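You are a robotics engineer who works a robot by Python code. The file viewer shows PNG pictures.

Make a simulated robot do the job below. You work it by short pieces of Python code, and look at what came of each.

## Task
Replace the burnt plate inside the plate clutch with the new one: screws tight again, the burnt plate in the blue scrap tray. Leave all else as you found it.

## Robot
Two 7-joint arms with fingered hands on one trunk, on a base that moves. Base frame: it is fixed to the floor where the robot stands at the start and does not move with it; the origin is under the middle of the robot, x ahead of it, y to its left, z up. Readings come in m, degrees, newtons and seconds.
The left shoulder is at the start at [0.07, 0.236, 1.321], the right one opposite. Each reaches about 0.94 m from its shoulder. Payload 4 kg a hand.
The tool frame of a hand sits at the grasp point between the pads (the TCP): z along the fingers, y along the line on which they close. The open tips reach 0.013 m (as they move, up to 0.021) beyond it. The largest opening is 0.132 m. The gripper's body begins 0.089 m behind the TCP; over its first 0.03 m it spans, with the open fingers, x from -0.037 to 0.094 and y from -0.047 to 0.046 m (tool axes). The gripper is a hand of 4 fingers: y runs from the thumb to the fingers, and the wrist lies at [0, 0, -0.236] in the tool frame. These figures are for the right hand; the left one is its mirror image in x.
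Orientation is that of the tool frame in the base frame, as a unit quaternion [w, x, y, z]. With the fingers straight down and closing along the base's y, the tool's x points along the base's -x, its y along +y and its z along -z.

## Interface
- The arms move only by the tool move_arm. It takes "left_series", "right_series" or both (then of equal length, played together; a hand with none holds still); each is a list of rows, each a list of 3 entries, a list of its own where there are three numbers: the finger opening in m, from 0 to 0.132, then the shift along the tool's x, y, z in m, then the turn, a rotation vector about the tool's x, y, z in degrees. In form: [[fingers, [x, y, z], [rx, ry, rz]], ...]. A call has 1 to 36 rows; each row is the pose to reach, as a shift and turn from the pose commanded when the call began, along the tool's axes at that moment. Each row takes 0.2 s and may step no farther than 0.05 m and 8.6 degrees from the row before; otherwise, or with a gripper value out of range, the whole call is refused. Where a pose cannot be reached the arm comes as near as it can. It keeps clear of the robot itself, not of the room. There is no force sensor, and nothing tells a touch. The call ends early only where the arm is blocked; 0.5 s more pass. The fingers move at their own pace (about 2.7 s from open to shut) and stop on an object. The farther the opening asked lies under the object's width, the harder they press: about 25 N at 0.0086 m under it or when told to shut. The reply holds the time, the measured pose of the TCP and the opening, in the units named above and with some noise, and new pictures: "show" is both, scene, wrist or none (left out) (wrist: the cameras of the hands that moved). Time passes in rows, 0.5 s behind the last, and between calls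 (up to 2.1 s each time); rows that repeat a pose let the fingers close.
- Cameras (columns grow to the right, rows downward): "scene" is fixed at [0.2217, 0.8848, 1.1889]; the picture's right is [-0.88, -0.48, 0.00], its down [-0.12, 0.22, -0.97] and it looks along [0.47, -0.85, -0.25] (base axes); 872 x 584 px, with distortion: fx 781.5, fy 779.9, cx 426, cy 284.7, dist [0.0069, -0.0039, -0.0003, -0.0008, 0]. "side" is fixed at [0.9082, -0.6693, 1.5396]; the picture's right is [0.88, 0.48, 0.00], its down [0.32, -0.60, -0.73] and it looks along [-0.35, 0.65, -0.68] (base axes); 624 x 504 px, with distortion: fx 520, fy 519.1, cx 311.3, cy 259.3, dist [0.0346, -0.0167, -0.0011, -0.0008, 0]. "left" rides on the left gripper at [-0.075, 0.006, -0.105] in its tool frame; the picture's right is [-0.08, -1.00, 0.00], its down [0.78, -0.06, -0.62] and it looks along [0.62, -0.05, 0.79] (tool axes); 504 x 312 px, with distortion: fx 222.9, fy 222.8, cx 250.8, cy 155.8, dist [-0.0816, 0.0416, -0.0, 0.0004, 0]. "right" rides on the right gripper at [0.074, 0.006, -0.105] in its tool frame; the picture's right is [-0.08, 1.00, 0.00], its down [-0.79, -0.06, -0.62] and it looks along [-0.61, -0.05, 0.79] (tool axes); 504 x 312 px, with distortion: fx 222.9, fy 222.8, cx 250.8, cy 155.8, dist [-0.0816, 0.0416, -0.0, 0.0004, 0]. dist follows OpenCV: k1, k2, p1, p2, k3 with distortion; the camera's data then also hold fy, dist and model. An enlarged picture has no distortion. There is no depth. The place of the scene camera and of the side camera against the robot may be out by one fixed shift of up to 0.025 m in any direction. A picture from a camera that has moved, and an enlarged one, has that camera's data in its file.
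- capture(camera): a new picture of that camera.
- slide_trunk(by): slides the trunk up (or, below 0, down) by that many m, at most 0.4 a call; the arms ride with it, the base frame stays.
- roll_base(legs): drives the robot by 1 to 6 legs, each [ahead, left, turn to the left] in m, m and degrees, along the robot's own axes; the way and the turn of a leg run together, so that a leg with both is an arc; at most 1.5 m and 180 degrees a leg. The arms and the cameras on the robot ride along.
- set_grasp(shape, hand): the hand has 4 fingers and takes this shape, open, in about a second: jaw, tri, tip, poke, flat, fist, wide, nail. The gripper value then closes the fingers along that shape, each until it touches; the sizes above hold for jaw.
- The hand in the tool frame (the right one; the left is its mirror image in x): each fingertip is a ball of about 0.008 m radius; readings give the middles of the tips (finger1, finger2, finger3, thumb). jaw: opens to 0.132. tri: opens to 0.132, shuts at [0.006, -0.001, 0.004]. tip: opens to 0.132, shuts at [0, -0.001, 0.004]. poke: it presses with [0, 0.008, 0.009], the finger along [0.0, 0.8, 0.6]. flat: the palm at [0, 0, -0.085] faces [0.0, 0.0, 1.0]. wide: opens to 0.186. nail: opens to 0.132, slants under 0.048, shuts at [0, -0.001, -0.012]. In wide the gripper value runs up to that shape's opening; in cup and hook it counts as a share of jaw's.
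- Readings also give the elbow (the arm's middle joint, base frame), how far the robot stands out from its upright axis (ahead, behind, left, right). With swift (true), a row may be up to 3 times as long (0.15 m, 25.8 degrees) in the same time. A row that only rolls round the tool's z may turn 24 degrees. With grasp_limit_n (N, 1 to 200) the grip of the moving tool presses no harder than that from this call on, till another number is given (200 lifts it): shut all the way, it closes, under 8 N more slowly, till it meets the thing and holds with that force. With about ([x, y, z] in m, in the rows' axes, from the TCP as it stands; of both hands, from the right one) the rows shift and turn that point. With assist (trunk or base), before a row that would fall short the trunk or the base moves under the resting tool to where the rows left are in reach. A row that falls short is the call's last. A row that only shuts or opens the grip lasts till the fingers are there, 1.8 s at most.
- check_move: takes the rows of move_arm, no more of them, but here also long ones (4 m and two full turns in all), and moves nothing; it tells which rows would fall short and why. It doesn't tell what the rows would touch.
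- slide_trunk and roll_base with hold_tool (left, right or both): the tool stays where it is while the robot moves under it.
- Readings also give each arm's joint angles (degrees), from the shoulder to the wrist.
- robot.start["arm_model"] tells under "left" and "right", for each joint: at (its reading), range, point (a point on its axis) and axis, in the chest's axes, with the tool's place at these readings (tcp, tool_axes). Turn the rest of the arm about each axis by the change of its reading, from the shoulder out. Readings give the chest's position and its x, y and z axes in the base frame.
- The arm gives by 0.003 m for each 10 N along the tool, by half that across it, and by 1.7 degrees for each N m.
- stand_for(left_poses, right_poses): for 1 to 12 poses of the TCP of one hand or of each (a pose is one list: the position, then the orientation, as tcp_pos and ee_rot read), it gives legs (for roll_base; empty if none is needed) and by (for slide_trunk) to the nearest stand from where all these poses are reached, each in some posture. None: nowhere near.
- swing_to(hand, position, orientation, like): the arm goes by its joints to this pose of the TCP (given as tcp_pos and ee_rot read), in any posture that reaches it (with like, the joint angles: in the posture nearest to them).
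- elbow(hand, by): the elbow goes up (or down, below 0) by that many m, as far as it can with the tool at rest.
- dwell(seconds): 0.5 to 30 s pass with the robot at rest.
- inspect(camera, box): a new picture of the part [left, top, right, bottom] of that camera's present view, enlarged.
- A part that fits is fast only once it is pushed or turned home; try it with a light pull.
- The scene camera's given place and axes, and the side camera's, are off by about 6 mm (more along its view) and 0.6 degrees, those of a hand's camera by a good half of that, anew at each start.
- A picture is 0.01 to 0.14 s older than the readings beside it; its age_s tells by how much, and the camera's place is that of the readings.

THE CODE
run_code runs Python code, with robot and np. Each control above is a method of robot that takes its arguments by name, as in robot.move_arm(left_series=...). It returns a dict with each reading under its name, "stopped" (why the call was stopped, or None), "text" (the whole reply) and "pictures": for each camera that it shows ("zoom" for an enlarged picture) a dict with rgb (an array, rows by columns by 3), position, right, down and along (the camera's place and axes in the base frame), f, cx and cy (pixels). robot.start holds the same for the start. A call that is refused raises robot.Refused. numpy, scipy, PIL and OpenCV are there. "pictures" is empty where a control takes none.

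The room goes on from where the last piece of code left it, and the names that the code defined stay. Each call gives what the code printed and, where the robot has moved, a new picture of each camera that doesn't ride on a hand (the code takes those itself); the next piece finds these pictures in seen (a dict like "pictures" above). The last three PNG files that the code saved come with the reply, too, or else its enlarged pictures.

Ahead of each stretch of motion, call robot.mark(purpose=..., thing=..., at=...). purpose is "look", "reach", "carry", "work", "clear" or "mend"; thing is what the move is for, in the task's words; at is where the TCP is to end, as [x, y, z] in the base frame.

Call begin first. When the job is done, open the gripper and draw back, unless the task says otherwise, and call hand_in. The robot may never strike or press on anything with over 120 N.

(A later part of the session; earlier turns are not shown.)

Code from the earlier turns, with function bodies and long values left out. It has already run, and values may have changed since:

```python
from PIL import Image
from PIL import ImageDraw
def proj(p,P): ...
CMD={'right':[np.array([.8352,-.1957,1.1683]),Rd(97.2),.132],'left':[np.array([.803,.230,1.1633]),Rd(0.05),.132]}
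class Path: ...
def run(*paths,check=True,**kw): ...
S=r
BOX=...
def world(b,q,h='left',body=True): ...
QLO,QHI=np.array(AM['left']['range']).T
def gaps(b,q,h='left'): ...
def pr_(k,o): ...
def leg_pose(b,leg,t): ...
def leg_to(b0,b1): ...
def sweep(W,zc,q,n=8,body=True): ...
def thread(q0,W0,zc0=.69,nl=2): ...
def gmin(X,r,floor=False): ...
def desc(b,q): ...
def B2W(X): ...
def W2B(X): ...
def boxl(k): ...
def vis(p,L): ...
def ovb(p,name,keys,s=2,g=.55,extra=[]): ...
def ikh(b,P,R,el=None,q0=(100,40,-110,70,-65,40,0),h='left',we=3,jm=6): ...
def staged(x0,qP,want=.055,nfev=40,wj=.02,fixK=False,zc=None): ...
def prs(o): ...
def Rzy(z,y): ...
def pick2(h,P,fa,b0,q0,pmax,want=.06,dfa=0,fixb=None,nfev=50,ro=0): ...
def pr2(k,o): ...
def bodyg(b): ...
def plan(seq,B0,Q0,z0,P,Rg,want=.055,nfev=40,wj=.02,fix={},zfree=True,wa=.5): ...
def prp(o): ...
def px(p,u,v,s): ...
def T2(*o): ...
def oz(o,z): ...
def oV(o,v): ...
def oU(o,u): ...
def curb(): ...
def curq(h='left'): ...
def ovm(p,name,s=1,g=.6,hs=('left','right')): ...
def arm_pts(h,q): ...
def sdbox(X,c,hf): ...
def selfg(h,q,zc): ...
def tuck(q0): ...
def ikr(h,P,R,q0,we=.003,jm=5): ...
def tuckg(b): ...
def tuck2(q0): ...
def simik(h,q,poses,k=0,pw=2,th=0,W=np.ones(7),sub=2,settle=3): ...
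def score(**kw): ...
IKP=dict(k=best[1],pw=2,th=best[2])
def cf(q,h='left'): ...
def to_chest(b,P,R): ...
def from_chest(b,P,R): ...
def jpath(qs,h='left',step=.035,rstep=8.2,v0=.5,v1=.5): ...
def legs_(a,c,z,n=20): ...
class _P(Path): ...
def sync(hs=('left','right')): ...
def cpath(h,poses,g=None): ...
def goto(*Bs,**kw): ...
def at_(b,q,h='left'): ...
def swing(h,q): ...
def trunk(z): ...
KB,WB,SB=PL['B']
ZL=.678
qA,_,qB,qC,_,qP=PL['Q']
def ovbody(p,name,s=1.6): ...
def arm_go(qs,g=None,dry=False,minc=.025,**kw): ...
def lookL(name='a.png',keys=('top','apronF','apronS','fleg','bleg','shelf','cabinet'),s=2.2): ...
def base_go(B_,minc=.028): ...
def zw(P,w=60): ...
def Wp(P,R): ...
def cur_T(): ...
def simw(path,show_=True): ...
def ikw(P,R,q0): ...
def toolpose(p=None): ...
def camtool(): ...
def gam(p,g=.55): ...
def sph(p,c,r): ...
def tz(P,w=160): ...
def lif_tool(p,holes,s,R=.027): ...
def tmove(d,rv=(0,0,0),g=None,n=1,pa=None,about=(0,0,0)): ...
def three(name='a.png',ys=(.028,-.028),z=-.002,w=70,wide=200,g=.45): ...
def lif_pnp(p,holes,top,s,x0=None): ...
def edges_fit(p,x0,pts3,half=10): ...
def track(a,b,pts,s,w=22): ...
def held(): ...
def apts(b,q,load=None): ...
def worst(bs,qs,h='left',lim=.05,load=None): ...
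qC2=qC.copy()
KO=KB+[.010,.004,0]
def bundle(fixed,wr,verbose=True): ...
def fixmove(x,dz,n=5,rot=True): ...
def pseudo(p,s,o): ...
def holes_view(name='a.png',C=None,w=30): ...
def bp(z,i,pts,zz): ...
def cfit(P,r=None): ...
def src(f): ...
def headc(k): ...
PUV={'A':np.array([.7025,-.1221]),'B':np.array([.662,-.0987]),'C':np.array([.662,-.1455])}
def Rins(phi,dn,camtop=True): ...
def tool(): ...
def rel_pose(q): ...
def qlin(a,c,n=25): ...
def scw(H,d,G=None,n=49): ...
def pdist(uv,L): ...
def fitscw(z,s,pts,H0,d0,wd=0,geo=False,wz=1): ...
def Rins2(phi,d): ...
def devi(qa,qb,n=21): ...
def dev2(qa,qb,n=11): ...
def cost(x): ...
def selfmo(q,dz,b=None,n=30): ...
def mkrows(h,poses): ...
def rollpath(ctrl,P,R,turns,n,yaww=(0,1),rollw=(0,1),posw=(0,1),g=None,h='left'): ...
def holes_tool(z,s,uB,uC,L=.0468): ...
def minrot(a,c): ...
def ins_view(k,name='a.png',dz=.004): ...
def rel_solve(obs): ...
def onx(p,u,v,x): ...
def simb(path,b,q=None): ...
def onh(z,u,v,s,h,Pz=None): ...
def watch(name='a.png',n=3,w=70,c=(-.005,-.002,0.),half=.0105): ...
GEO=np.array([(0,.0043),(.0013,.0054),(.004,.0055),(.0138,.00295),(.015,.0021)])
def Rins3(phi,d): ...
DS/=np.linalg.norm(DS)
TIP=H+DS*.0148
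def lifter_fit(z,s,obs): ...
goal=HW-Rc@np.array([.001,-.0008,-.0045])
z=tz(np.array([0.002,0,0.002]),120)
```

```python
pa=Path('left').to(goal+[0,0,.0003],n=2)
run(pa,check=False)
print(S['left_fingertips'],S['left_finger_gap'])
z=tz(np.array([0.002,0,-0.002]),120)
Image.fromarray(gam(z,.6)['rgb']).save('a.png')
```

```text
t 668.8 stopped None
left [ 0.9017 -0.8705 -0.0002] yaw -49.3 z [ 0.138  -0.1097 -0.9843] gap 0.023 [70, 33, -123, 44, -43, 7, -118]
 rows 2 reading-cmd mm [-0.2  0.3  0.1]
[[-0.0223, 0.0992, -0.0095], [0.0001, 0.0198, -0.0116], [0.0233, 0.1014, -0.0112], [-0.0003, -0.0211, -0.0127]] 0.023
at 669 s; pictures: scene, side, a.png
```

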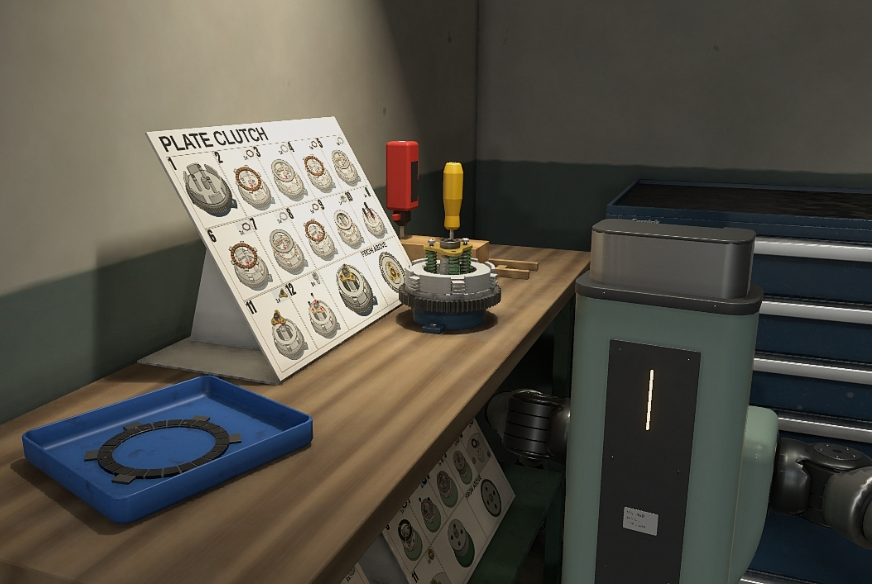

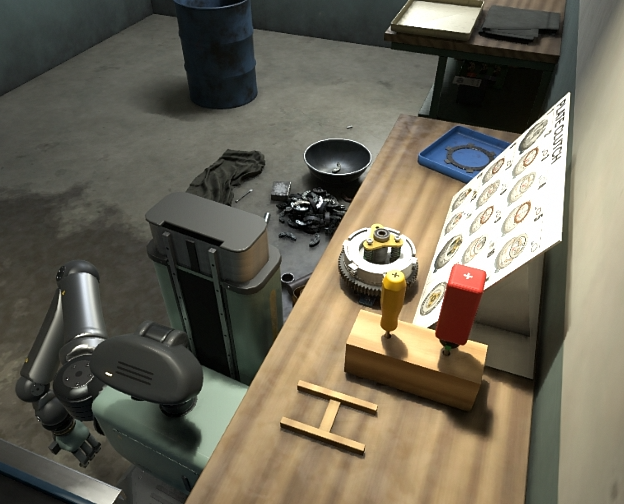

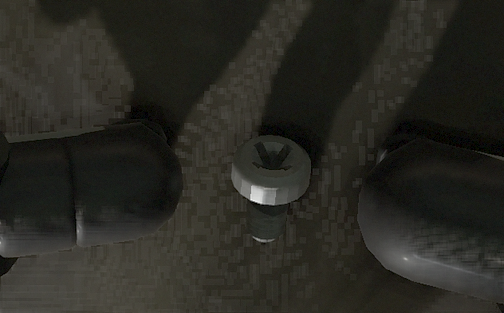

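```python
pa=Path('left').to(goal+[0,0,-.0005],n=1)
run(pa,check=False)
run(Path('left').grip(0.,2),grasp_limit_n=5,check=False)
z=tz(np.array([0.002,0,-0.004]),90)
Image.fromarray(gam(z,.6)['rgb']).save('a.png');print(S['left_finger_gap'],S['left_fingertips'])
```

```text
t 669.3 stopped None
left [ 0.9007 -0.8695 -0.0018] yaw -49.3 z [ 0.138  -0.1097 -0.9843] gap 0.0229 [70, 33, -123, 43, -43, 7, -118]
 rows 1 reading-cmd mm [-1.2  1.3 -0.7]
t 671.2 stopped None
left [ 0.9016 -0.8713 -0.0001] yaw -49.3 z [ 0.1433 -0.1034 -0.9843] gap 0.0041 [70, 32, -124, 43, -43, 7, -118]
 rows 2 reading-cmd mm [-0.3 -0.5  1. ]
0.0041 [[-0.0234, 0.0882, -0.0013], [0.0007, 0.0082, -0.0112], [0.0226, 0.0961, -0.0074], [0.0004, -0.0139, -0.0135]]
at 671 s; pictures: scene, side, a.png
```

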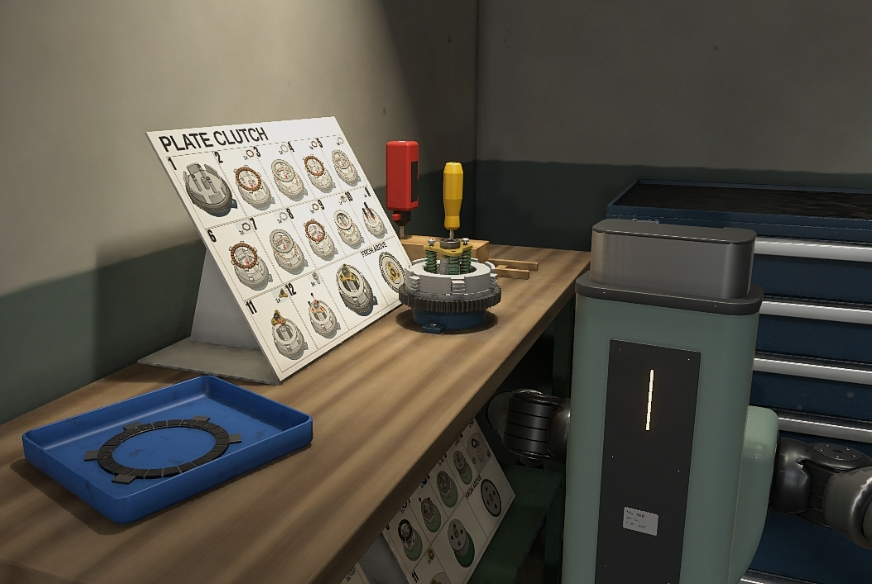

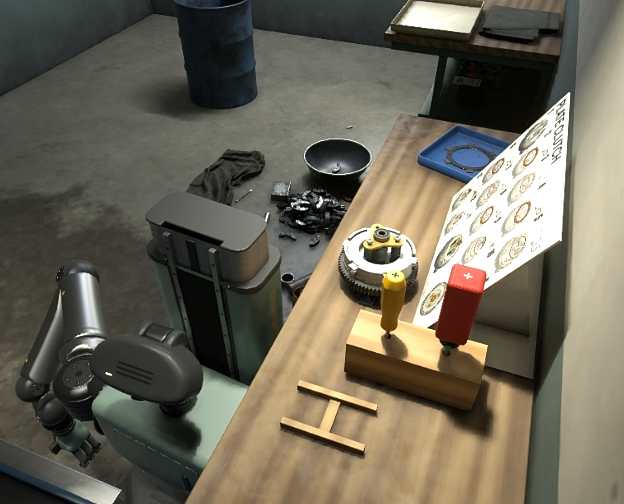

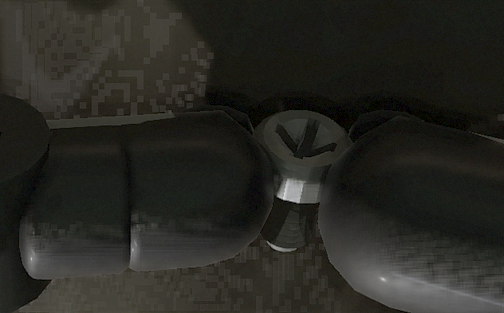

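```python
P0=CMD['left'][0].copy()
robot.mark(purpose='carry',thing='third clutch screw',at=[float(x) for x in P0+[0,0,.043]])
pa=Path('left')
for d in [5,13,21,31,43]: pa.to(P0+[0,0,d/1000],n=1)
run(pa,check=False)
LOAD=0.015
z=tz(np.array([0.002,-.002,-0.004]),70)
Image.fromarray(gam(z,.5)['rgb']).resize((1008,626),Image.BICUBIC).save('a.png');print(S['left_finger_gap'],S['left_fingertips'])
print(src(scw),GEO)
```

```text
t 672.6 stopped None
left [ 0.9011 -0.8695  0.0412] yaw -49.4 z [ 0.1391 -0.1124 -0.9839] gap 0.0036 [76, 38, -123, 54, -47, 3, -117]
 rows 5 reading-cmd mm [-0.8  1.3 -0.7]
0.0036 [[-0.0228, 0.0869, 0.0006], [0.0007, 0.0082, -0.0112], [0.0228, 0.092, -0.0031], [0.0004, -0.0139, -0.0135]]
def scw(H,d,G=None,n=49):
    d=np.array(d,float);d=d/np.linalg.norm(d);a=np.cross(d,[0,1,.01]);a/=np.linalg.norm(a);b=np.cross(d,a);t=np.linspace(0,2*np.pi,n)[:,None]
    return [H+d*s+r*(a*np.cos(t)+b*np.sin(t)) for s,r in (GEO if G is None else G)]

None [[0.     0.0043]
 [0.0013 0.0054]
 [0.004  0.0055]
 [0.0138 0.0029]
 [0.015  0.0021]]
at 673 s; pictures: scene, side, a.png
```

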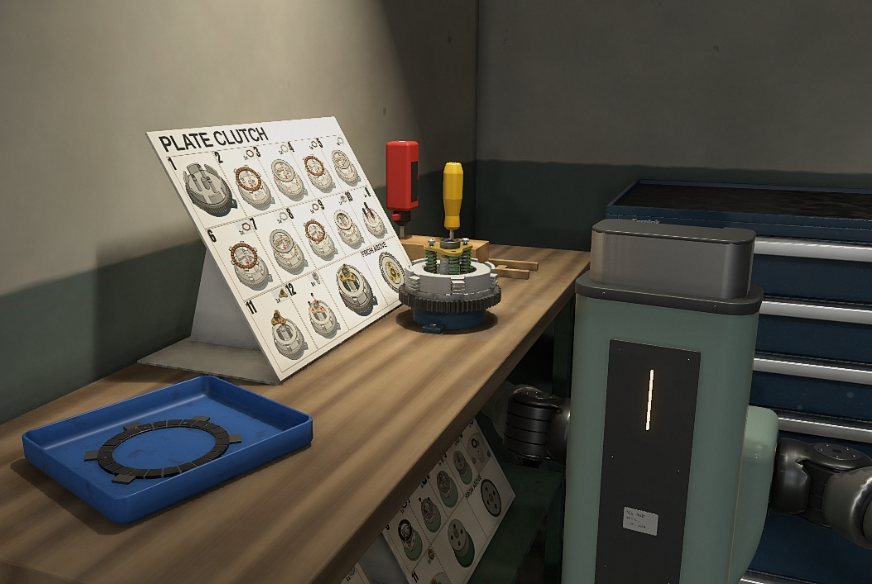

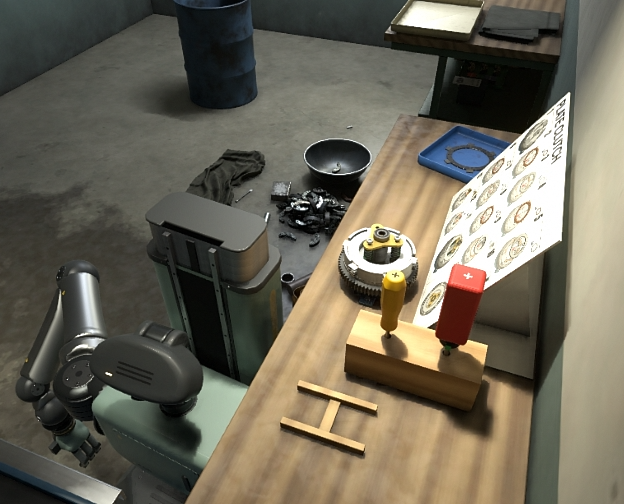

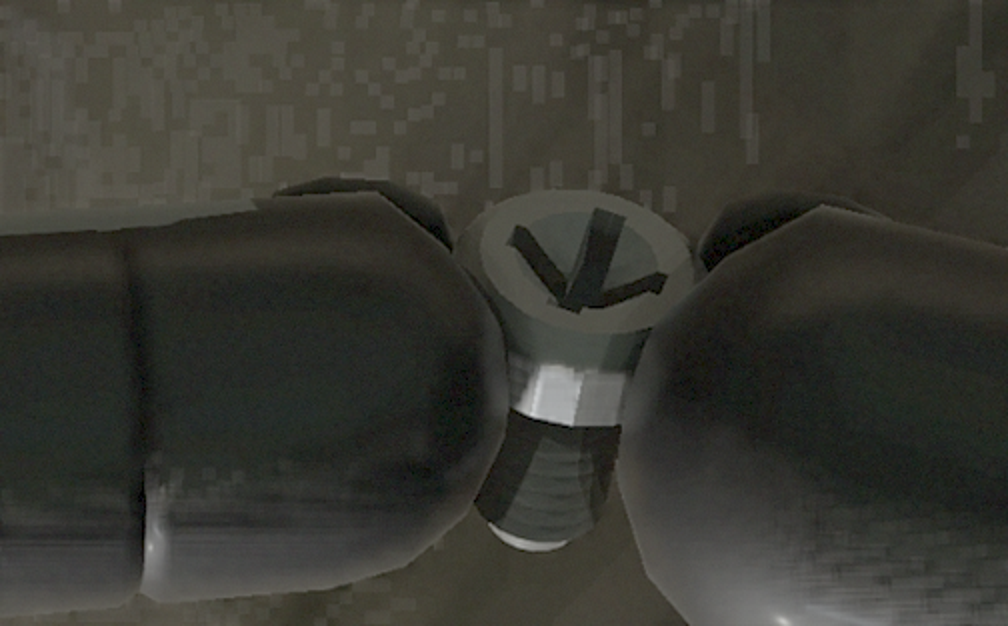

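```python
pts={0:[(482,245),(515,207),(575,192),(640,211),(687,265),(670,305),(600,333),(540,321),(495,283)],1:[(540,364),(580,370),(622,372)],2:[(513,408),(545,421),(580,427),(616,427)],3:[(491,522),(520,535),(550,541),(574,538)],4:[(503,541),(535,551),(558,548)]}
H3,D3,_=fitscw(z,2,pts,np.array([-.001,-.003,-.002]),[1,0,.07])
print('s2: TIP',TIP,'DS',DS)
im=Image.fromarray(gam(z,.5)['rgb']).resize((1008,626),Image.BICUBIC);dr=ImageDraw.Draw(im)
for L in scw(H3,D3):
    u=(proj(z,L)+.5)*2-.5;dr.line([tuple(p) for p in u],fill=(255,0,0))
im.save('a.png')
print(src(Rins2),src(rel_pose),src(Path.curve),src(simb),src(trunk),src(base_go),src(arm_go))
```

```text
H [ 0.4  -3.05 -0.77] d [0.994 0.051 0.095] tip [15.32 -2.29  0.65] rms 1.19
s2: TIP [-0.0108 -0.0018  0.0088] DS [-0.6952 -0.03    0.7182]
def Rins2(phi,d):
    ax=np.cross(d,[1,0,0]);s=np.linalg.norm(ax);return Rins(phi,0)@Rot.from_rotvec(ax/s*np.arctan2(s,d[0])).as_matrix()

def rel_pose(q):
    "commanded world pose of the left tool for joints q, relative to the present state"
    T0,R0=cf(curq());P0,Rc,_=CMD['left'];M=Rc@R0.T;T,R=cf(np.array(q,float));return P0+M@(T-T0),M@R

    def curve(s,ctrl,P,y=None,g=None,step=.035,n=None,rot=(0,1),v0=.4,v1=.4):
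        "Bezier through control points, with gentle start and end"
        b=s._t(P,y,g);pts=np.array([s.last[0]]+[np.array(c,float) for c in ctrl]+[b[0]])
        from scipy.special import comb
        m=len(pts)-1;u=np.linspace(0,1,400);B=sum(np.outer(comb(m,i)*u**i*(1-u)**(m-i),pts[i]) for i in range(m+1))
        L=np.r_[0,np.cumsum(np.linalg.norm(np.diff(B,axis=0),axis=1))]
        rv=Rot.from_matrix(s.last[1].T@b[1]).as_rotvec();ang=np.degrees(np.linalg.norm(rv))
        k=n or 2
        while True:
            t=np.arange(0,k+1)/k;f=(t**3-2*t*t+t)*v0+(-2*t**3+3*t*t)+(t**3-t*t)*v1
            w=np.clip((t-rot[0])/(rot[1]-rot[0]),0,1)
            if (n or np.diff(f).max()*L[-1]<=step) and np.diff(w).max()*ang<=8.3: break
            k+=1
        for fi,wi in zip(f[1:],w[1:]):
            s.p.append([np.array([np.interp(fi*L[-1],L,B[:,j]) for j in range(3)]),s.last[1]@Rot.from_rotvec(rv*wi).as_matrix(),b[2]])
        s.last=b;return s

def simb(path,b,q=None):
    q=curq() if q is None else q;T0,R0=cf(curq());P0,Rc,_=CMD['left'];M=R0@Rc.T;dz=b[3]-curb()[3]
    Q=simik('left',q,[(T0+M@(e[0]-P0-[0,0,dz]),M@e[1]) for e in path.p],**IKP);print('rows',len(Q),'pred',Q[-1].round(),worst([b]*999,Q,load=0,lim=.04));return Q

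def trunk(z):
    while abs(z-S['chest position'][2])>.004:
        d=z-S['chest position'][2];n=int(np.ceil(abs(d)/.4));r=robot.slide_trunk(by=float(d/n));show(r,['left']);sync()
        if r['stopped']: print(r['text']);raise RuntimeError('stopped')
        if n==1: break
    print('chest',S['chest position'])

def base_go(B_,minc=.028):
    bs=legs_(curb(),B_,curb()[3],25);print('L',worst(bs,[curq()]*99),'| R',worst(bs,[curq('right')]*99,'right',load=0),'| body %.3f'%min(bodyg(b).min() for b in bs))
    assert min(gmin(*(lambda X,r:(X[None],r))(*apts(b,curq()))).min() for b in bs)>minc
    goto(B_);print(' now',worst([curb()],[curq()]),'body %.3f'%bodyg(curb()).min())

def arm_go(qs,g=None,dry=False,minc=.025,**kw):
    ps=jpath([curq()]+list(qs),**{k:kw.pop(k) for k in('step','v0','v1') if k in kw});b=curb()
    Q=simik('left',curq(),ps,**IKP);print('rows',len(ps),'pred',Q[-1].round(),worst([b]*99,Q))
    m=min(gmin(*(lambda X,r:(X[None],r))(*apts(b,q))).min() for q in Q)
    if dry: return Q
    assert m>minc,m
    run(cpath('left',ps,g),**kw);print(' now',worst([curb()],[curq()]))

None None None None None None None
at 673 s; pictures: a.png
```

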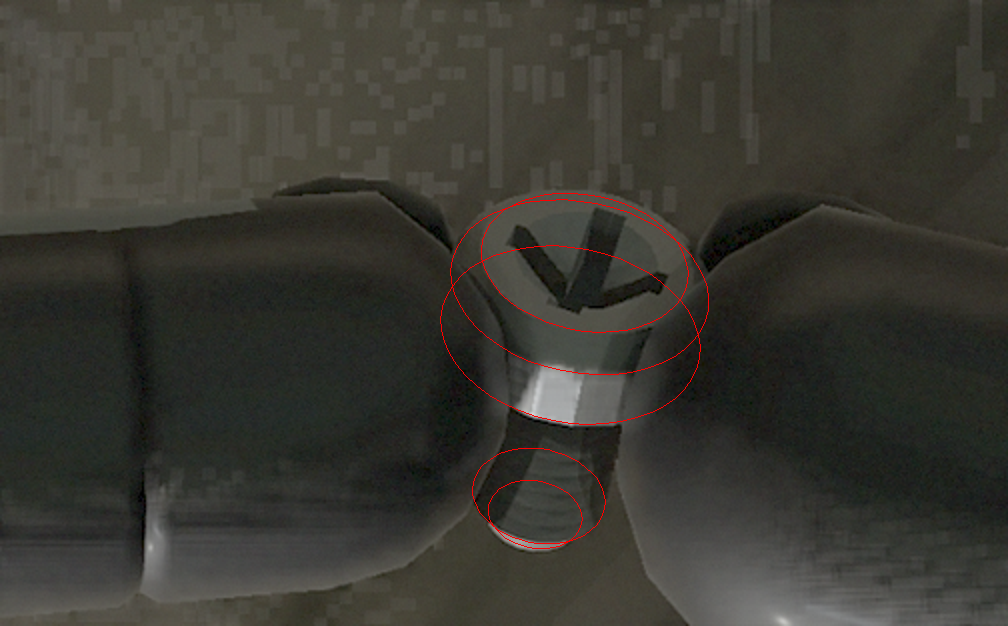

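```python
H_3,D_3=H3.copy(),D3.copy()
b=curb();bs=[np.r_[b[:3],zz] for zz in np.linspace(b[3],ZL,6)]
print(worst(bs,[curq()]*6),'|R',worst(bs,[curq('right')]*6,'right',load=0))
print(qC2,qB,qA,WB,KO)
# dry run of the curve at ZL
P_save=[x.copy() if hasattr(x,'copy') else x for x in CMD['left']]
Pw,Rw=rel_pose(qC2);print(W2B(Pw),W2B(CMD['left'][0]))
for via in [(0.8,-1.0,0.2),(0.8,-1.0,0.13)]:
    pa=Path('left').curve([B2W(np.array(via))[0]-[0,0,ZL-b[3]]],Pw,Rw,step=.04)
    T0,R0=cf(curq());P0,Rc,_=CMD['left'];M=R0@Rc.T
    Q=simik('left',curq(),[(T0+M@(e[0]-P0),M@e[1]) for e in pa.p],**IKP);print(len(Q),Q[-1].round(),worst([np.r_[b[:3],ZL]]*99,Q,load=.015,lim=.05))
```

```text
ua-poster:24 ua-fleg:40 |R 
[  97.1191   46.6616 -127.335    54.9138  -53.8261   36.2555 -104.4636] [ 99.6963  55.8528 -97.8286  57.5778  -6.8318  15.585  -99.9992] [  97.9212   83.3865  -94.6187  114.6402   -8.61     18.6304 -101.0549] [  0.1546  -0.3048 -76.2494] [ -0.109    0.0161 -62.887 ]
[ 0.7799 -1.0039  0.2243] [ 0.7865 -0.9763  0.0419]
6 [  91.   47. -114.   50.  -64.   30. -113.] ua-fleg:45 ua-poster:46 ua-bleg:49
6 [  91.   47. -113.   50.  -64.   30. -113.] ua-fleg:41 ua-poster:46 ua-bleg:49
at 673 s; pictures: none, as the robot has not moved
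```

```python
robot.mark(purpose='carry',thing='third clutch screw',at=[float(x) for x in B2W(np.r_[PUV['B'],.99])[0]])
trunk(ZL)
Pw,Rw=rel_pose(qC2)
pa=Path('left').curve([B2W(np.array((0.79,-0.99,0.19)))[0]],Pw,Rw,step=.04)
Q=simb(pa,curb())
run(pa)
print(worst([curb()],[curq()]))
SG=[]
z=watch(c=(.004,-.0025,-.002))
```

```text
t 674.1 stopped None
left [ 0.901  -0.8706  0.1143] yaw -49.4 z [ 0.1373 -0.1116 -0.9842] gap 0.0036 [76, 38, -123, 54, -46, 4, -117]
chest [0.4251, -0.2758, 0.6776]
rows 6 pred [  91.   47. -114.   51.  -63.   31. -113.] 
t 675.9 stopped None
left [ 0.8972 -0.8974  0.2979] yaw -28.5 z [-0.2775 -0.1205 -0.9531] gap 0.0032 [91, 48, -113, 51, -64, 30, -113]
 rows 6 reading-cmd mm [-1.2  0.6 -0.2]
ua-poster:45 ua-bleg:47
gap 0.0032 gravity in tool [-0.18  0.24  0.95]
at 676 s; pictures: scene, side, a.png
```

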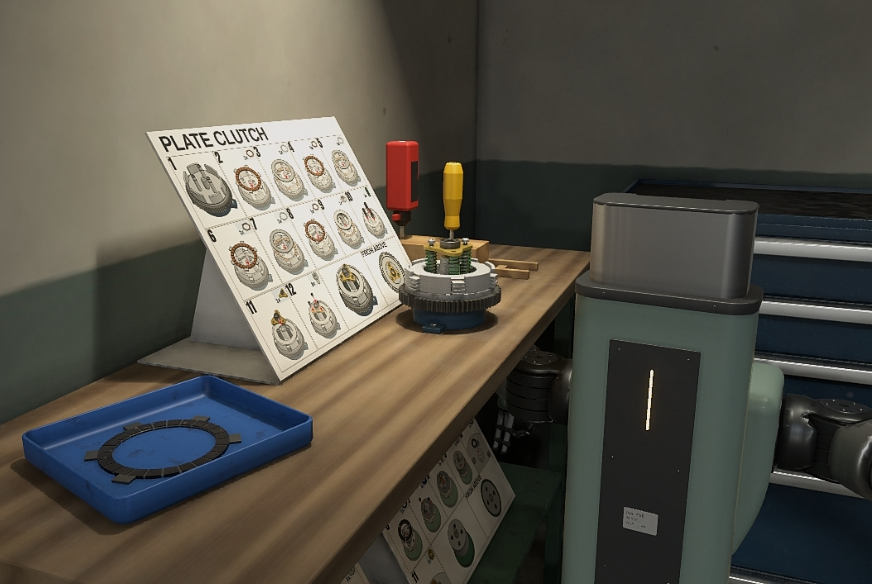

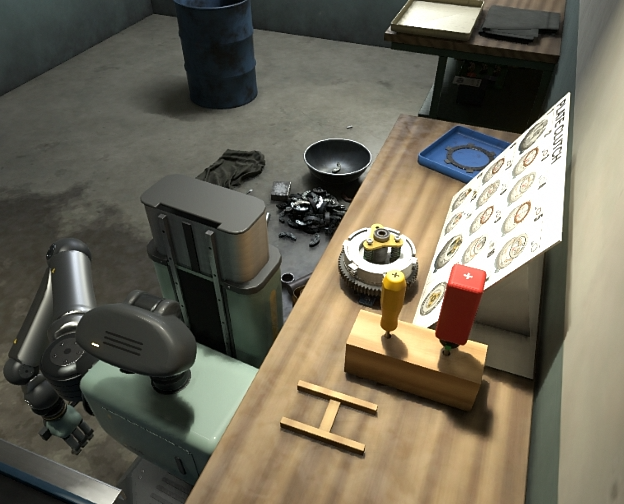

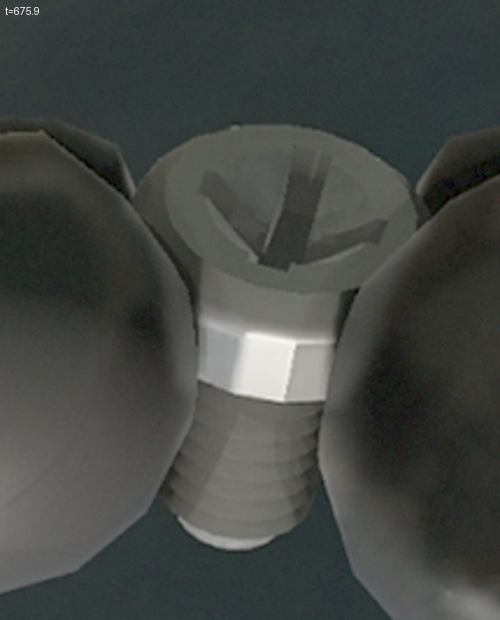

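```python
base_go(WB,minc=.024)
z=watch(c=(.004,-.0025,-.002))
Q=arm_go([qB],dry=True)
```

```text
L ua-poster:31 el-poster:41 fa-fleg:42 ua-bleg:47 | R  | body 0.023
t 677.9 stopped None
left [ 0.8434 -0.7168  0.298 ] yaw -9.5 z [-0.2256 -0.2029 -0.9529] gap 0.0026 [91, 48, -113, 51, -64, 30, -113]
right [-0.1896 -0.5023  0.2079] yaw -67.6 z [ 0.0134  0.0272 -0.9995] gap 0.0208 [86, 136, -132, 137, -55, -28, -10]
base [  0.1569  -0.3025 -76.15     0.6762] err [2.3 2.3 0.1]
 now fa-fleg:46 el-poster:49 body 0.043
gap 0.0026 gravity in tool [-0.18  0.24  0.95]
rows 18 pred [  93.   56.  -84.   57.  -14.   15. -108.] el-poster:38 fa-poster:38 cam-backwall:45 fa-fleg:47
at 678 s; pictures: scene, side, a.png
```

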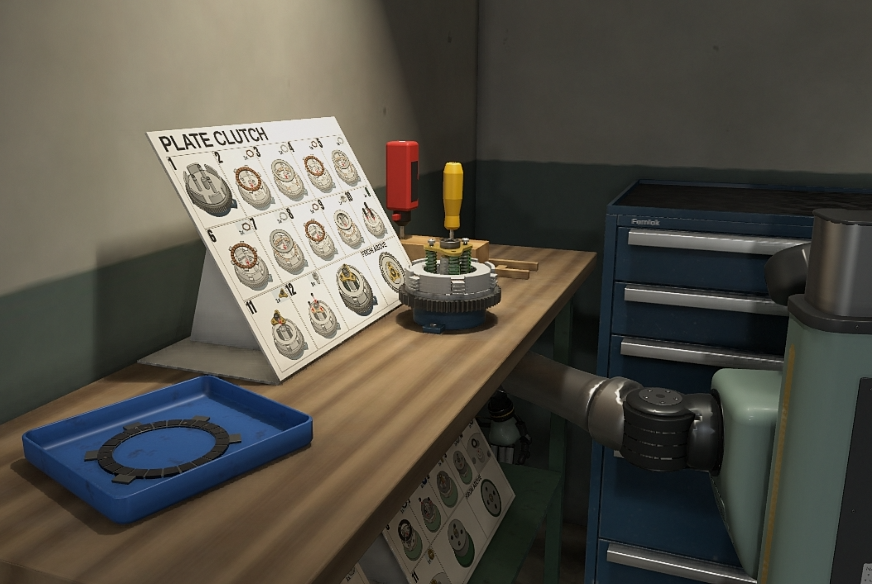

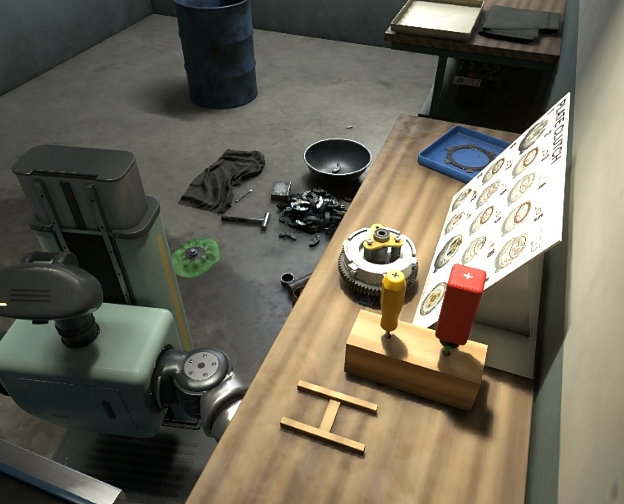

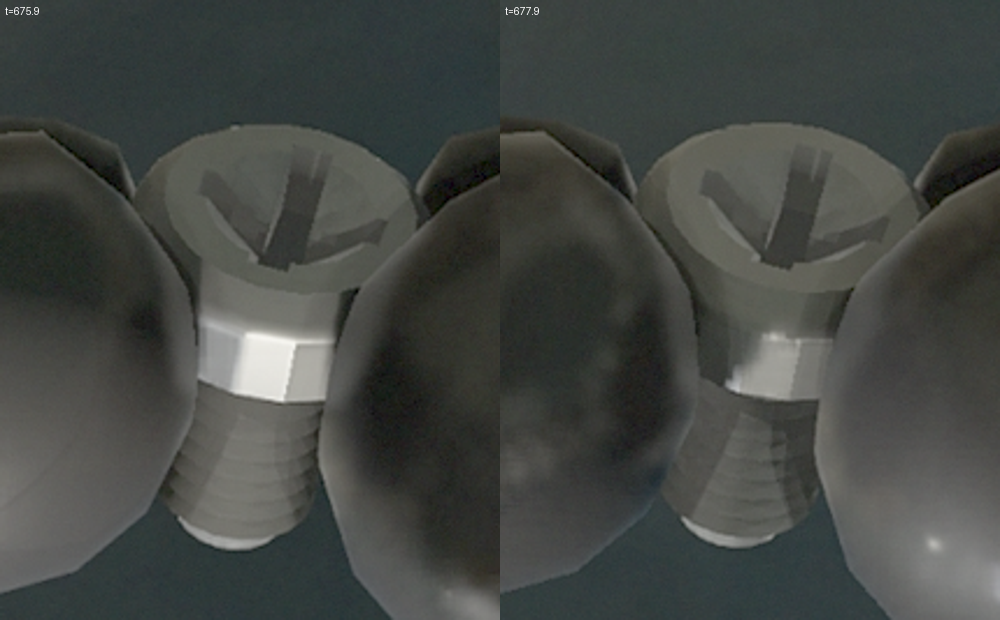

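```python
arm_go([qB])
z=watch(c=(.004,-.0025,-.002))
bs=legs_(curb(),KO,curb()[3],25);print('L',worst(bs,[curq()]*99),'| R',worst(bs,[curq('right')]*99,'right',load=0),'| body %.3f'%min(bodyg(b).min() for b in bs))
```

```text
rows 18 pred [  93.   56.  -84.   57.  -14.   15. -108.] el-poster:38 fa-poster:38 cam-backwall:45 fa-fleg:47
t 681.9 stopped None
left [ 0.9377 -0.933   0.703 ] yaw -66.6 z [ 0.0789 -0.9936 -0.0805] gap 0.0037 [92, 56, -82, 57, -15, 14, -109]
 rows 18 reading-cmd mm [-2.  -0.5  1.2]
 now el-poster:37 fa-poster:37 cam-backwall:45
gap 0.0037 gravity in tool [0.23 0.97 0.08]
L fing-poster:37 el-poster:37 fa-poster:37 cam-poster:39 cam-backwall:45 wr-poster:49 thumb-apronS:49 | R  | body 0.043
at 682 s; pictures: scene, side, a.png
```

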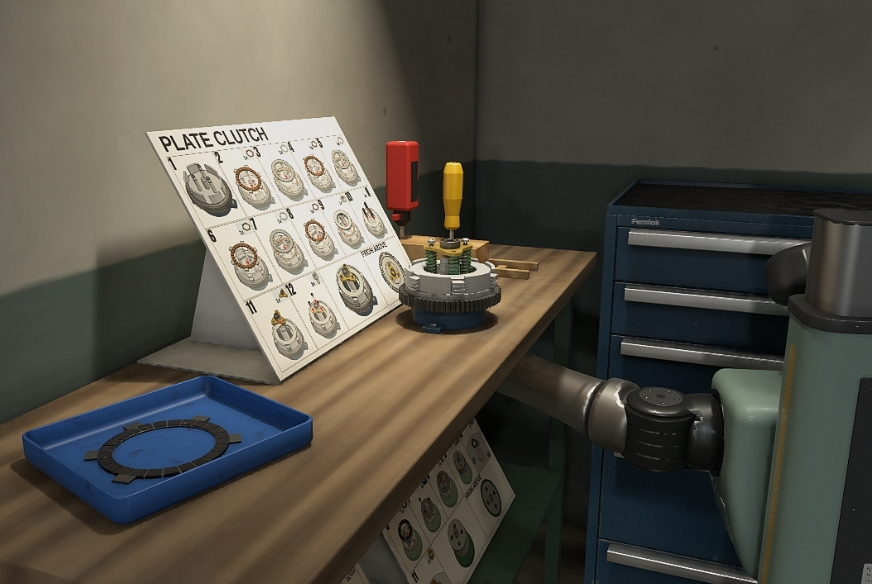

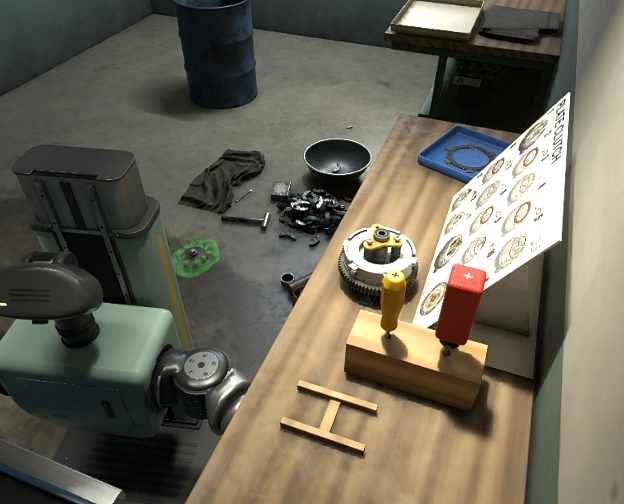

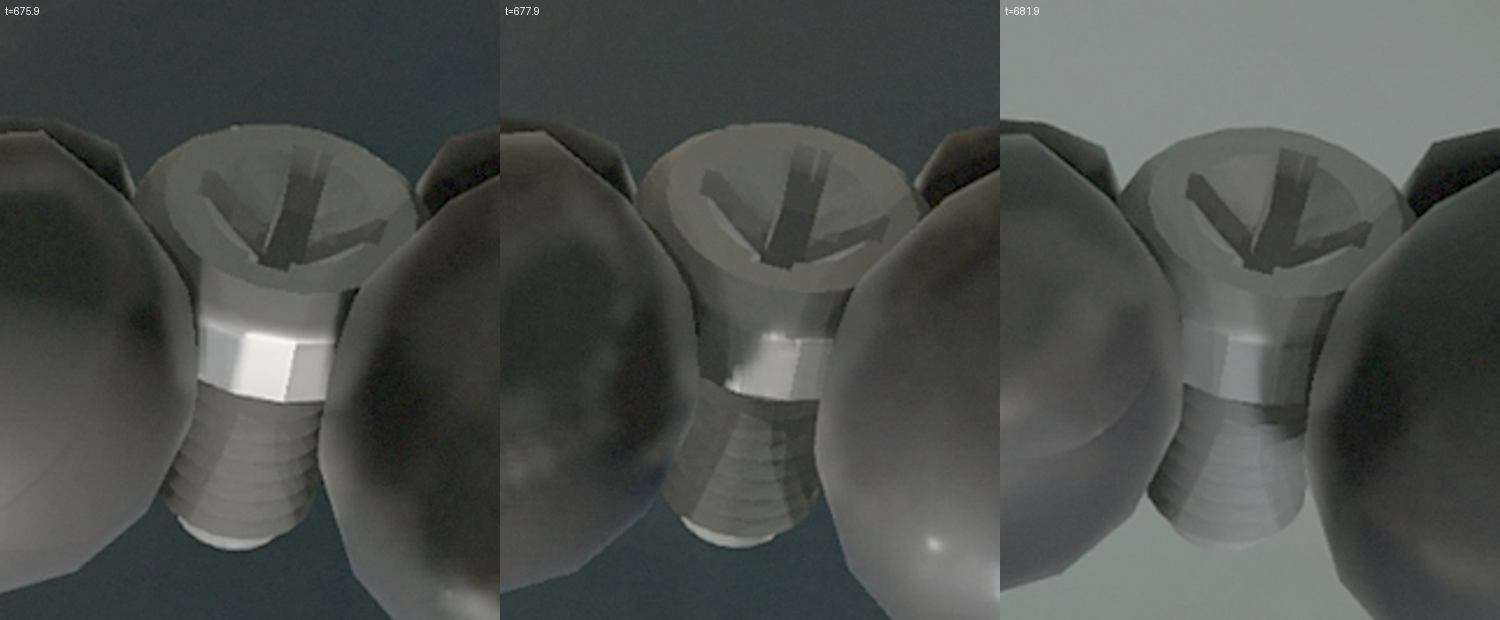

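```python
base_go(KO)
z=watch(c=(.004,-.0025,-.002))
Q=arm_go([[95,69,-83,88,-15,16,-108],qA],dry=True)
```

```text
L fing-poster:37 el-poster:37 fa-poster:37 cam-poster:39 cam-backwall:45 wr-poster:49 thumb-apronS:49 | R  | body 0.043
t 684.7 stopped None
left [ 0.7626 -0.4575  0.7028] yaw -53.1 z [ 0.3052 -0.9489 -0.0806] gap 0.0037 [92, 56, -82, 57, -14, 14, -109]
right [-0.4328 -0.3012  0.2075] yaw -54.3 z [ 0.0083  0.0294 -0.9995] gap 0.0208 [86, 136, -132, 137, -55, -28, -10]
base [ -0.1109   0.0161 -62.95     0.6779] err [-1.9 -0.  -0.1]
 now fing-poster:39 body 0.131
gap 0.0037 gravity in tool [0.23 0.97 0.08]
rows 13 pred [  86.   83.  -82.  115.  -10.   19. -102.]
at 685 s; pictures: scene, side, a.png
```

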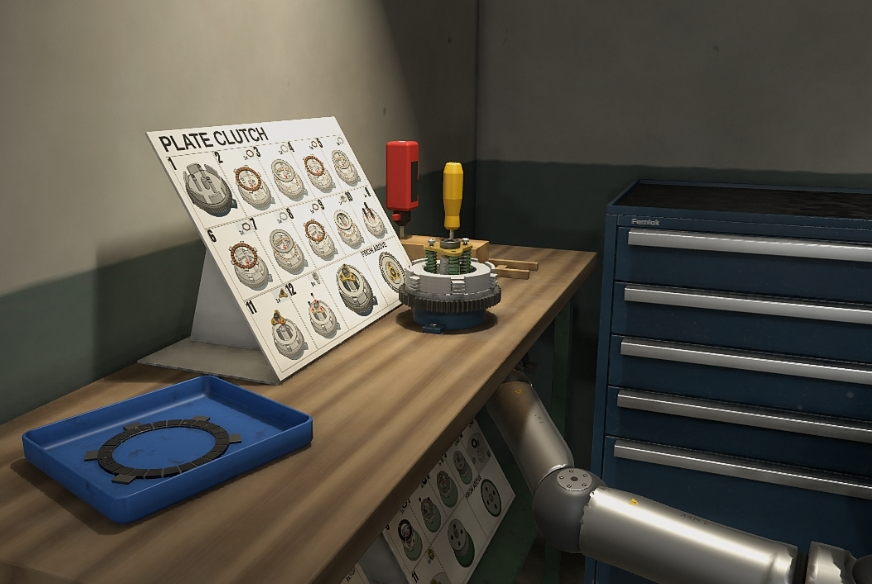

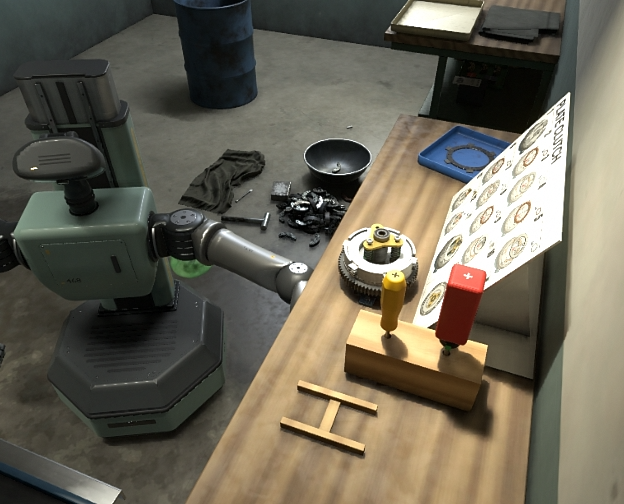

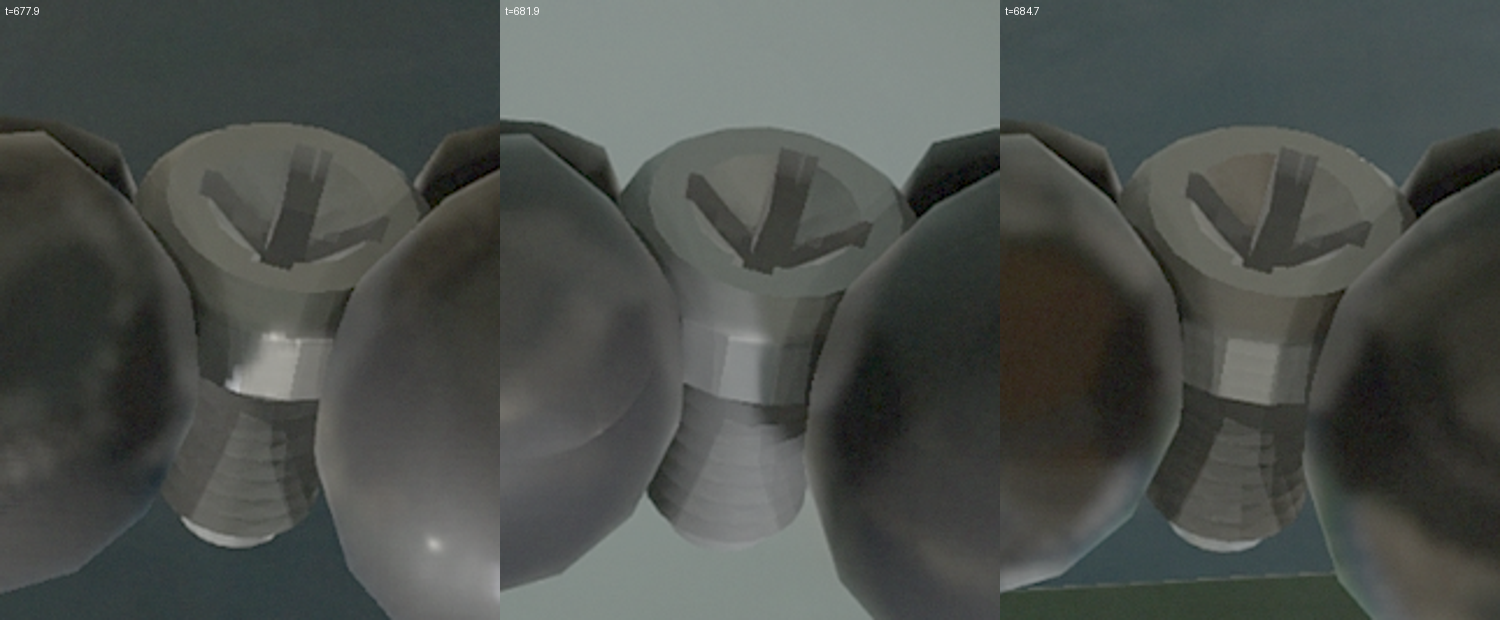

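```python
arm_go([[95,69,-83,88,-15,16,-108],qA])
b=curb();bs=[np.r_[b[:3],zz] for zz in np.linspace(b[3],1.22,30)]
print('L',worst(bs,[curq()]*30),'|R',worst(bs,[curq('right')]*30,'right',load=0))
m=min(gmin(*(lambda X,r:(X[None],r))(*apts(bb,curq()))).min() for bb in bs);print(m)
assert m>.03
trunk(1.22)
z=watch(c=(.004,-.0025,-.002))
```

```text
rows 13 pred [  86.   83.  -82.  115.  -10.   19. -102.] 
t 687.7 stopped None
left [ 0.4329 -0.3711  0.6643] yaw -76.2 z [-0.2589 -0.9598 -0.1088] gap 0.0037 [83, 83, -78, 115, -11, 18, -102]
 rows 13 reading-cmd mm [-1.3 -0.8  0.7]
 now 
L el-top:41 w5-top:41 cam-top:42 wr-top:46 fa-top:47 |R 
0.041428123490711614
t 691.2 stopped None
left [ 0.4346 -0.371   0.9327] yaw -76.2 z [-0.2589 -0.9598 -0.1088] gap 0.0037 [84, 83, -80, 115, -10, 18, -102]
t 694.9 stopped None
left [ 0.4349 -0.3713  1.205 ] yaw -76.4 z [-0.2601 -0.9594 -0.1091] gap 0.0037 [89, 83, -85, 114, -10, 18, -102]
chest [-0.1116, 0.0016, 1.2174]
gap 0.0037 gravity in tool [0.19 0.98 0.11]
at 695 s; pictures: scene, side, a.png
```

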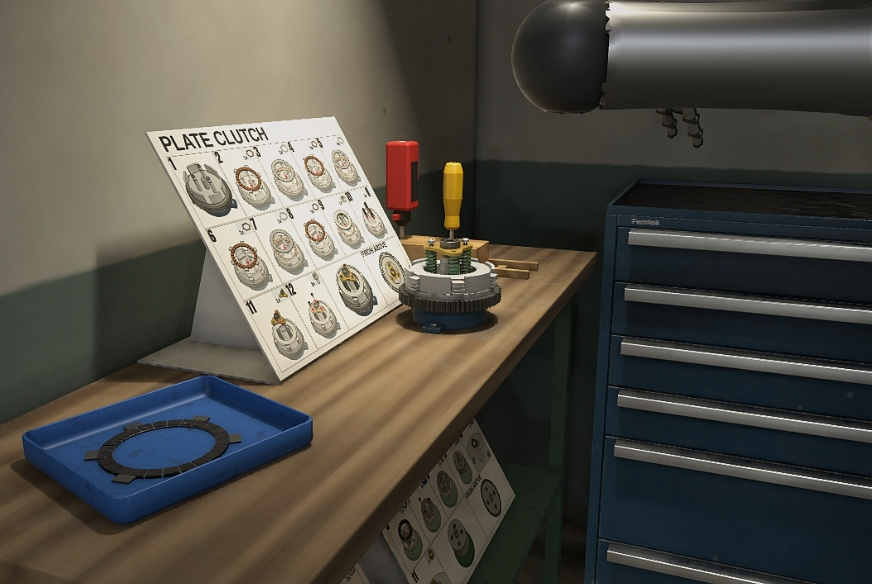

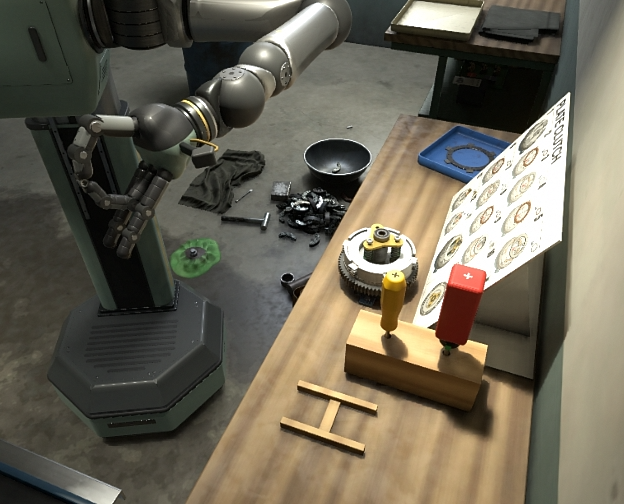

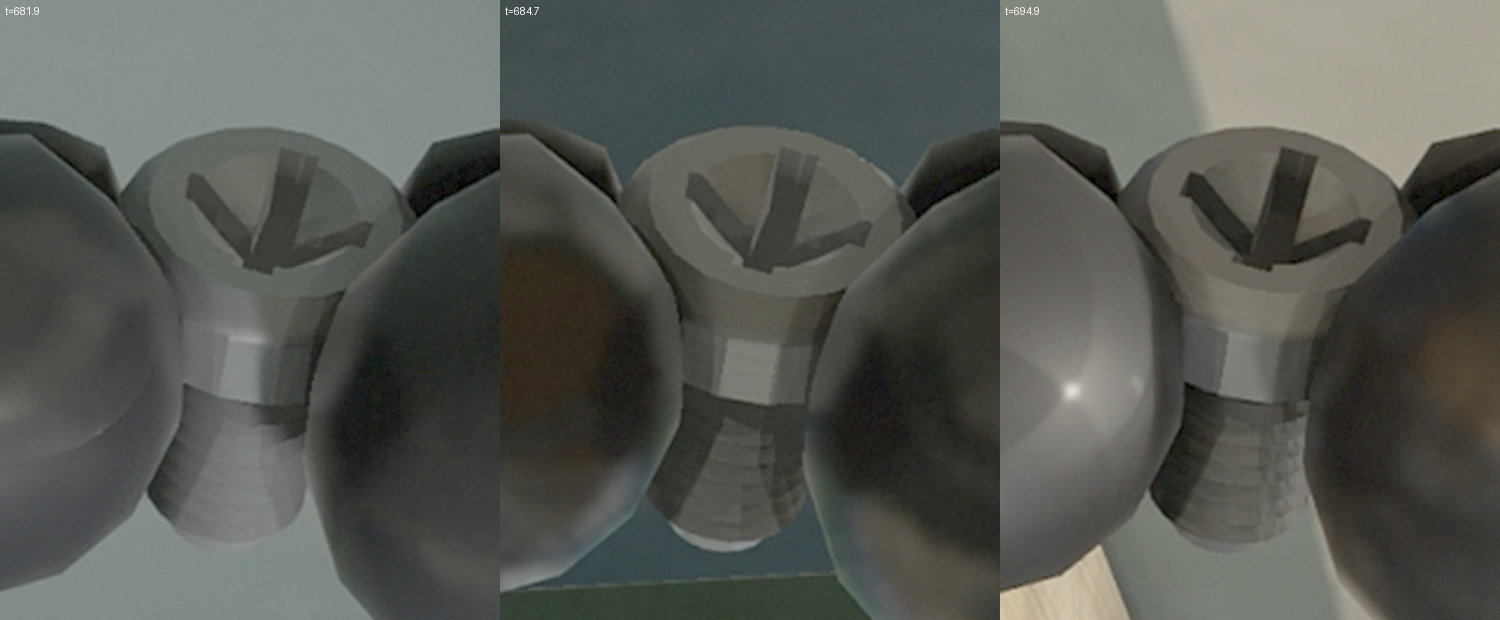

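```python
DS=D_3.copy();TIP=H_3+D_3*.015
b=curb();print(b,QLO,QHI,BOX['items'],BOX['drivers'],BOX['bposter'])
HB=np.array([0.6623,-0.0997,0.981])
for phi in [-100,-80,-60,-40,-20,0]:
    R_=Rins2(phi,DS);P=HB-R_@TIP
    out=[]
    for q0 in [(-20,23,63,103,-50,9,125),(60,40,-60,100,0,0,-10),(29,-9,21,124,72,-30,19),(89,60,-85,100,-10,18,-12),(89,60,-85,100,80,18,-102)]:
        q,e=ikh(b,P,R_,q0=np.array(q0,float))
        if e<.5 and not any(np.abs(q-o).max()<8 for o in out): out.append(q);print(phi,q.round(),'%.2f'%e,'el',world(b,q,body=False)[0][10].round(2),worst([b],[q],load=0))
```

```text
[ -0.1109   0.0162 -62.95     1.2174] [ -66.  -23. -147.    2.  -84. -115. -172.] [170. 147. 147. 144.  84. 115. 172.] [(0.6, -0.34, 0.88), (0.96, 0.2, 0.99)] [(0.7, -0.34, 0.88), (0.86, -0.27, 1.11)] [(0.8, -0.245, 0.88), (0.96, 0.18, 1.15)]
-100 [-36.  70.  39.  63. -51.  66. 124.] 0.00 el [0.41 0.25 1.12] palm-items:-34 fing-items:-31 wr-items:-14 thumb-items:0 load-items:6 fing-bposter:22 w5-items:22
-100 [ 134.  110. -139.   67.  -33.   68.  138.] 0.00 el [0.4  0.26 1.13] palm-items:-34 fing-items:-31 wr-items:-14 thumb-items:0 load-items:6 w5-items:17 fing-bposter:22
-80 [-27.  44.  59.  85. -60.  29. 128.] 0.00 el [0.32 0.26 1.  ] palm-items:-34 fing-items:-31 wr-items:-14 thumb-items:0 load-items:6 w5-items:9 fing-bposter:24 fa-items:34
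-80 [ 124.  125. -128.   91.  -16.   41.  152.] 0.01 el [0.33 0.32 1.1 ] palm-items:-34 fing-items:-31 wr-items:-14 thumb-items:0 w5-items:6 load-items:6 fing-bposter:24
-80 [  31.  102.  -96.   84.   65.   26. -163.] 0.00 el [0.43 0.24 1.25] palm-items:-34 fing-items:-31 wr-items:-14 w5-items:-10 thumb-items:0 load-items:6 fing-bposter:24 fa-items:30
-60 [-21.  26.  64. 105. -52.   3. 133.] 0.00 el [0.25 0.23 0.93] fing-items:-31 palm-items:-30 thumb-items:0 load-items:6 wr-items:16 fing-bposter:38 w5-items:42
-60 [ 116.  131. -131.  108.    3.   13.  159.] 0.00 el [0.3  0.35 1.11] fing-items:-31 palm-items:-30 thumb-items:0 load-items:6 wr-items:16 fing-bposter:38 w5-items:47
-40 [-16.  12.  60. 119. -38. -20. 127.] 0.00 el [0.18 0.17 0.89] fing-items:-31 palm-items:-17 thumb-items:0 load-items:6
-40 [-45.  34.  44. 120.  -2. -15. 144.] 0.00 el [0.24 0.32 1.  ] fing-items:-31 palm-items:-17 thumb-items:0 load-items:6
-40 [  78.    2.  108.  118.   48. -105.  -57.] 0.00 el [ 0.32 -0.22  1.14] fing-items:-31 palm-items:-17 thumb-items:0 load-items:6
-20 [ -3.  -5.  52. 125. -11. -35.  97.] 0.00 el [0.13 0.06 0.87] fing-items:-31 thumb-items:0 palm-items:1 load-items:6
-20 [-32.  30.  27. 125.  26. -37. 120.] 0.03 el [0.24 0.26 0.95] fing-items:-31 thumb-items:0 palm-items:1 load-items:6
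-20 [-12.   3.  44. 125.  -1. -34. 104.] 0.00 el [0.14 0.12 0.87] fing-items:-31 thumb-items:0 palm-items:1 load-items:6
0 [  4.  -7.  32. 122.  36. -28.  68.] 0.00 el [0.13 0.01 0.87] fing-items:-31 thumb-items:0 load-items:6 palm-items:9
0 [ -3.   6.  21. 121.  50. -31.  75.] 0.01 el [0.18 0.07 0.87] fing-items:-31 thumb-items:0 load-items:6 palm-items:9
0 [  74.   89. -100.  121.  -48.  -99. -106.] 0.00 el [0.46 0.19 1.2 ] fing-items:-31 thumb-items:0 load-items:6 palm-items:9
0 [  36.   88.  -61.  121.  -50.  -99. -105.] 0.01 el [0.45 0.19 1.2 ] fing-items:-31 thumb-items:0 load-items:6 palm-items:9
at 695 s; pictures: none, as the robot has not moved
```

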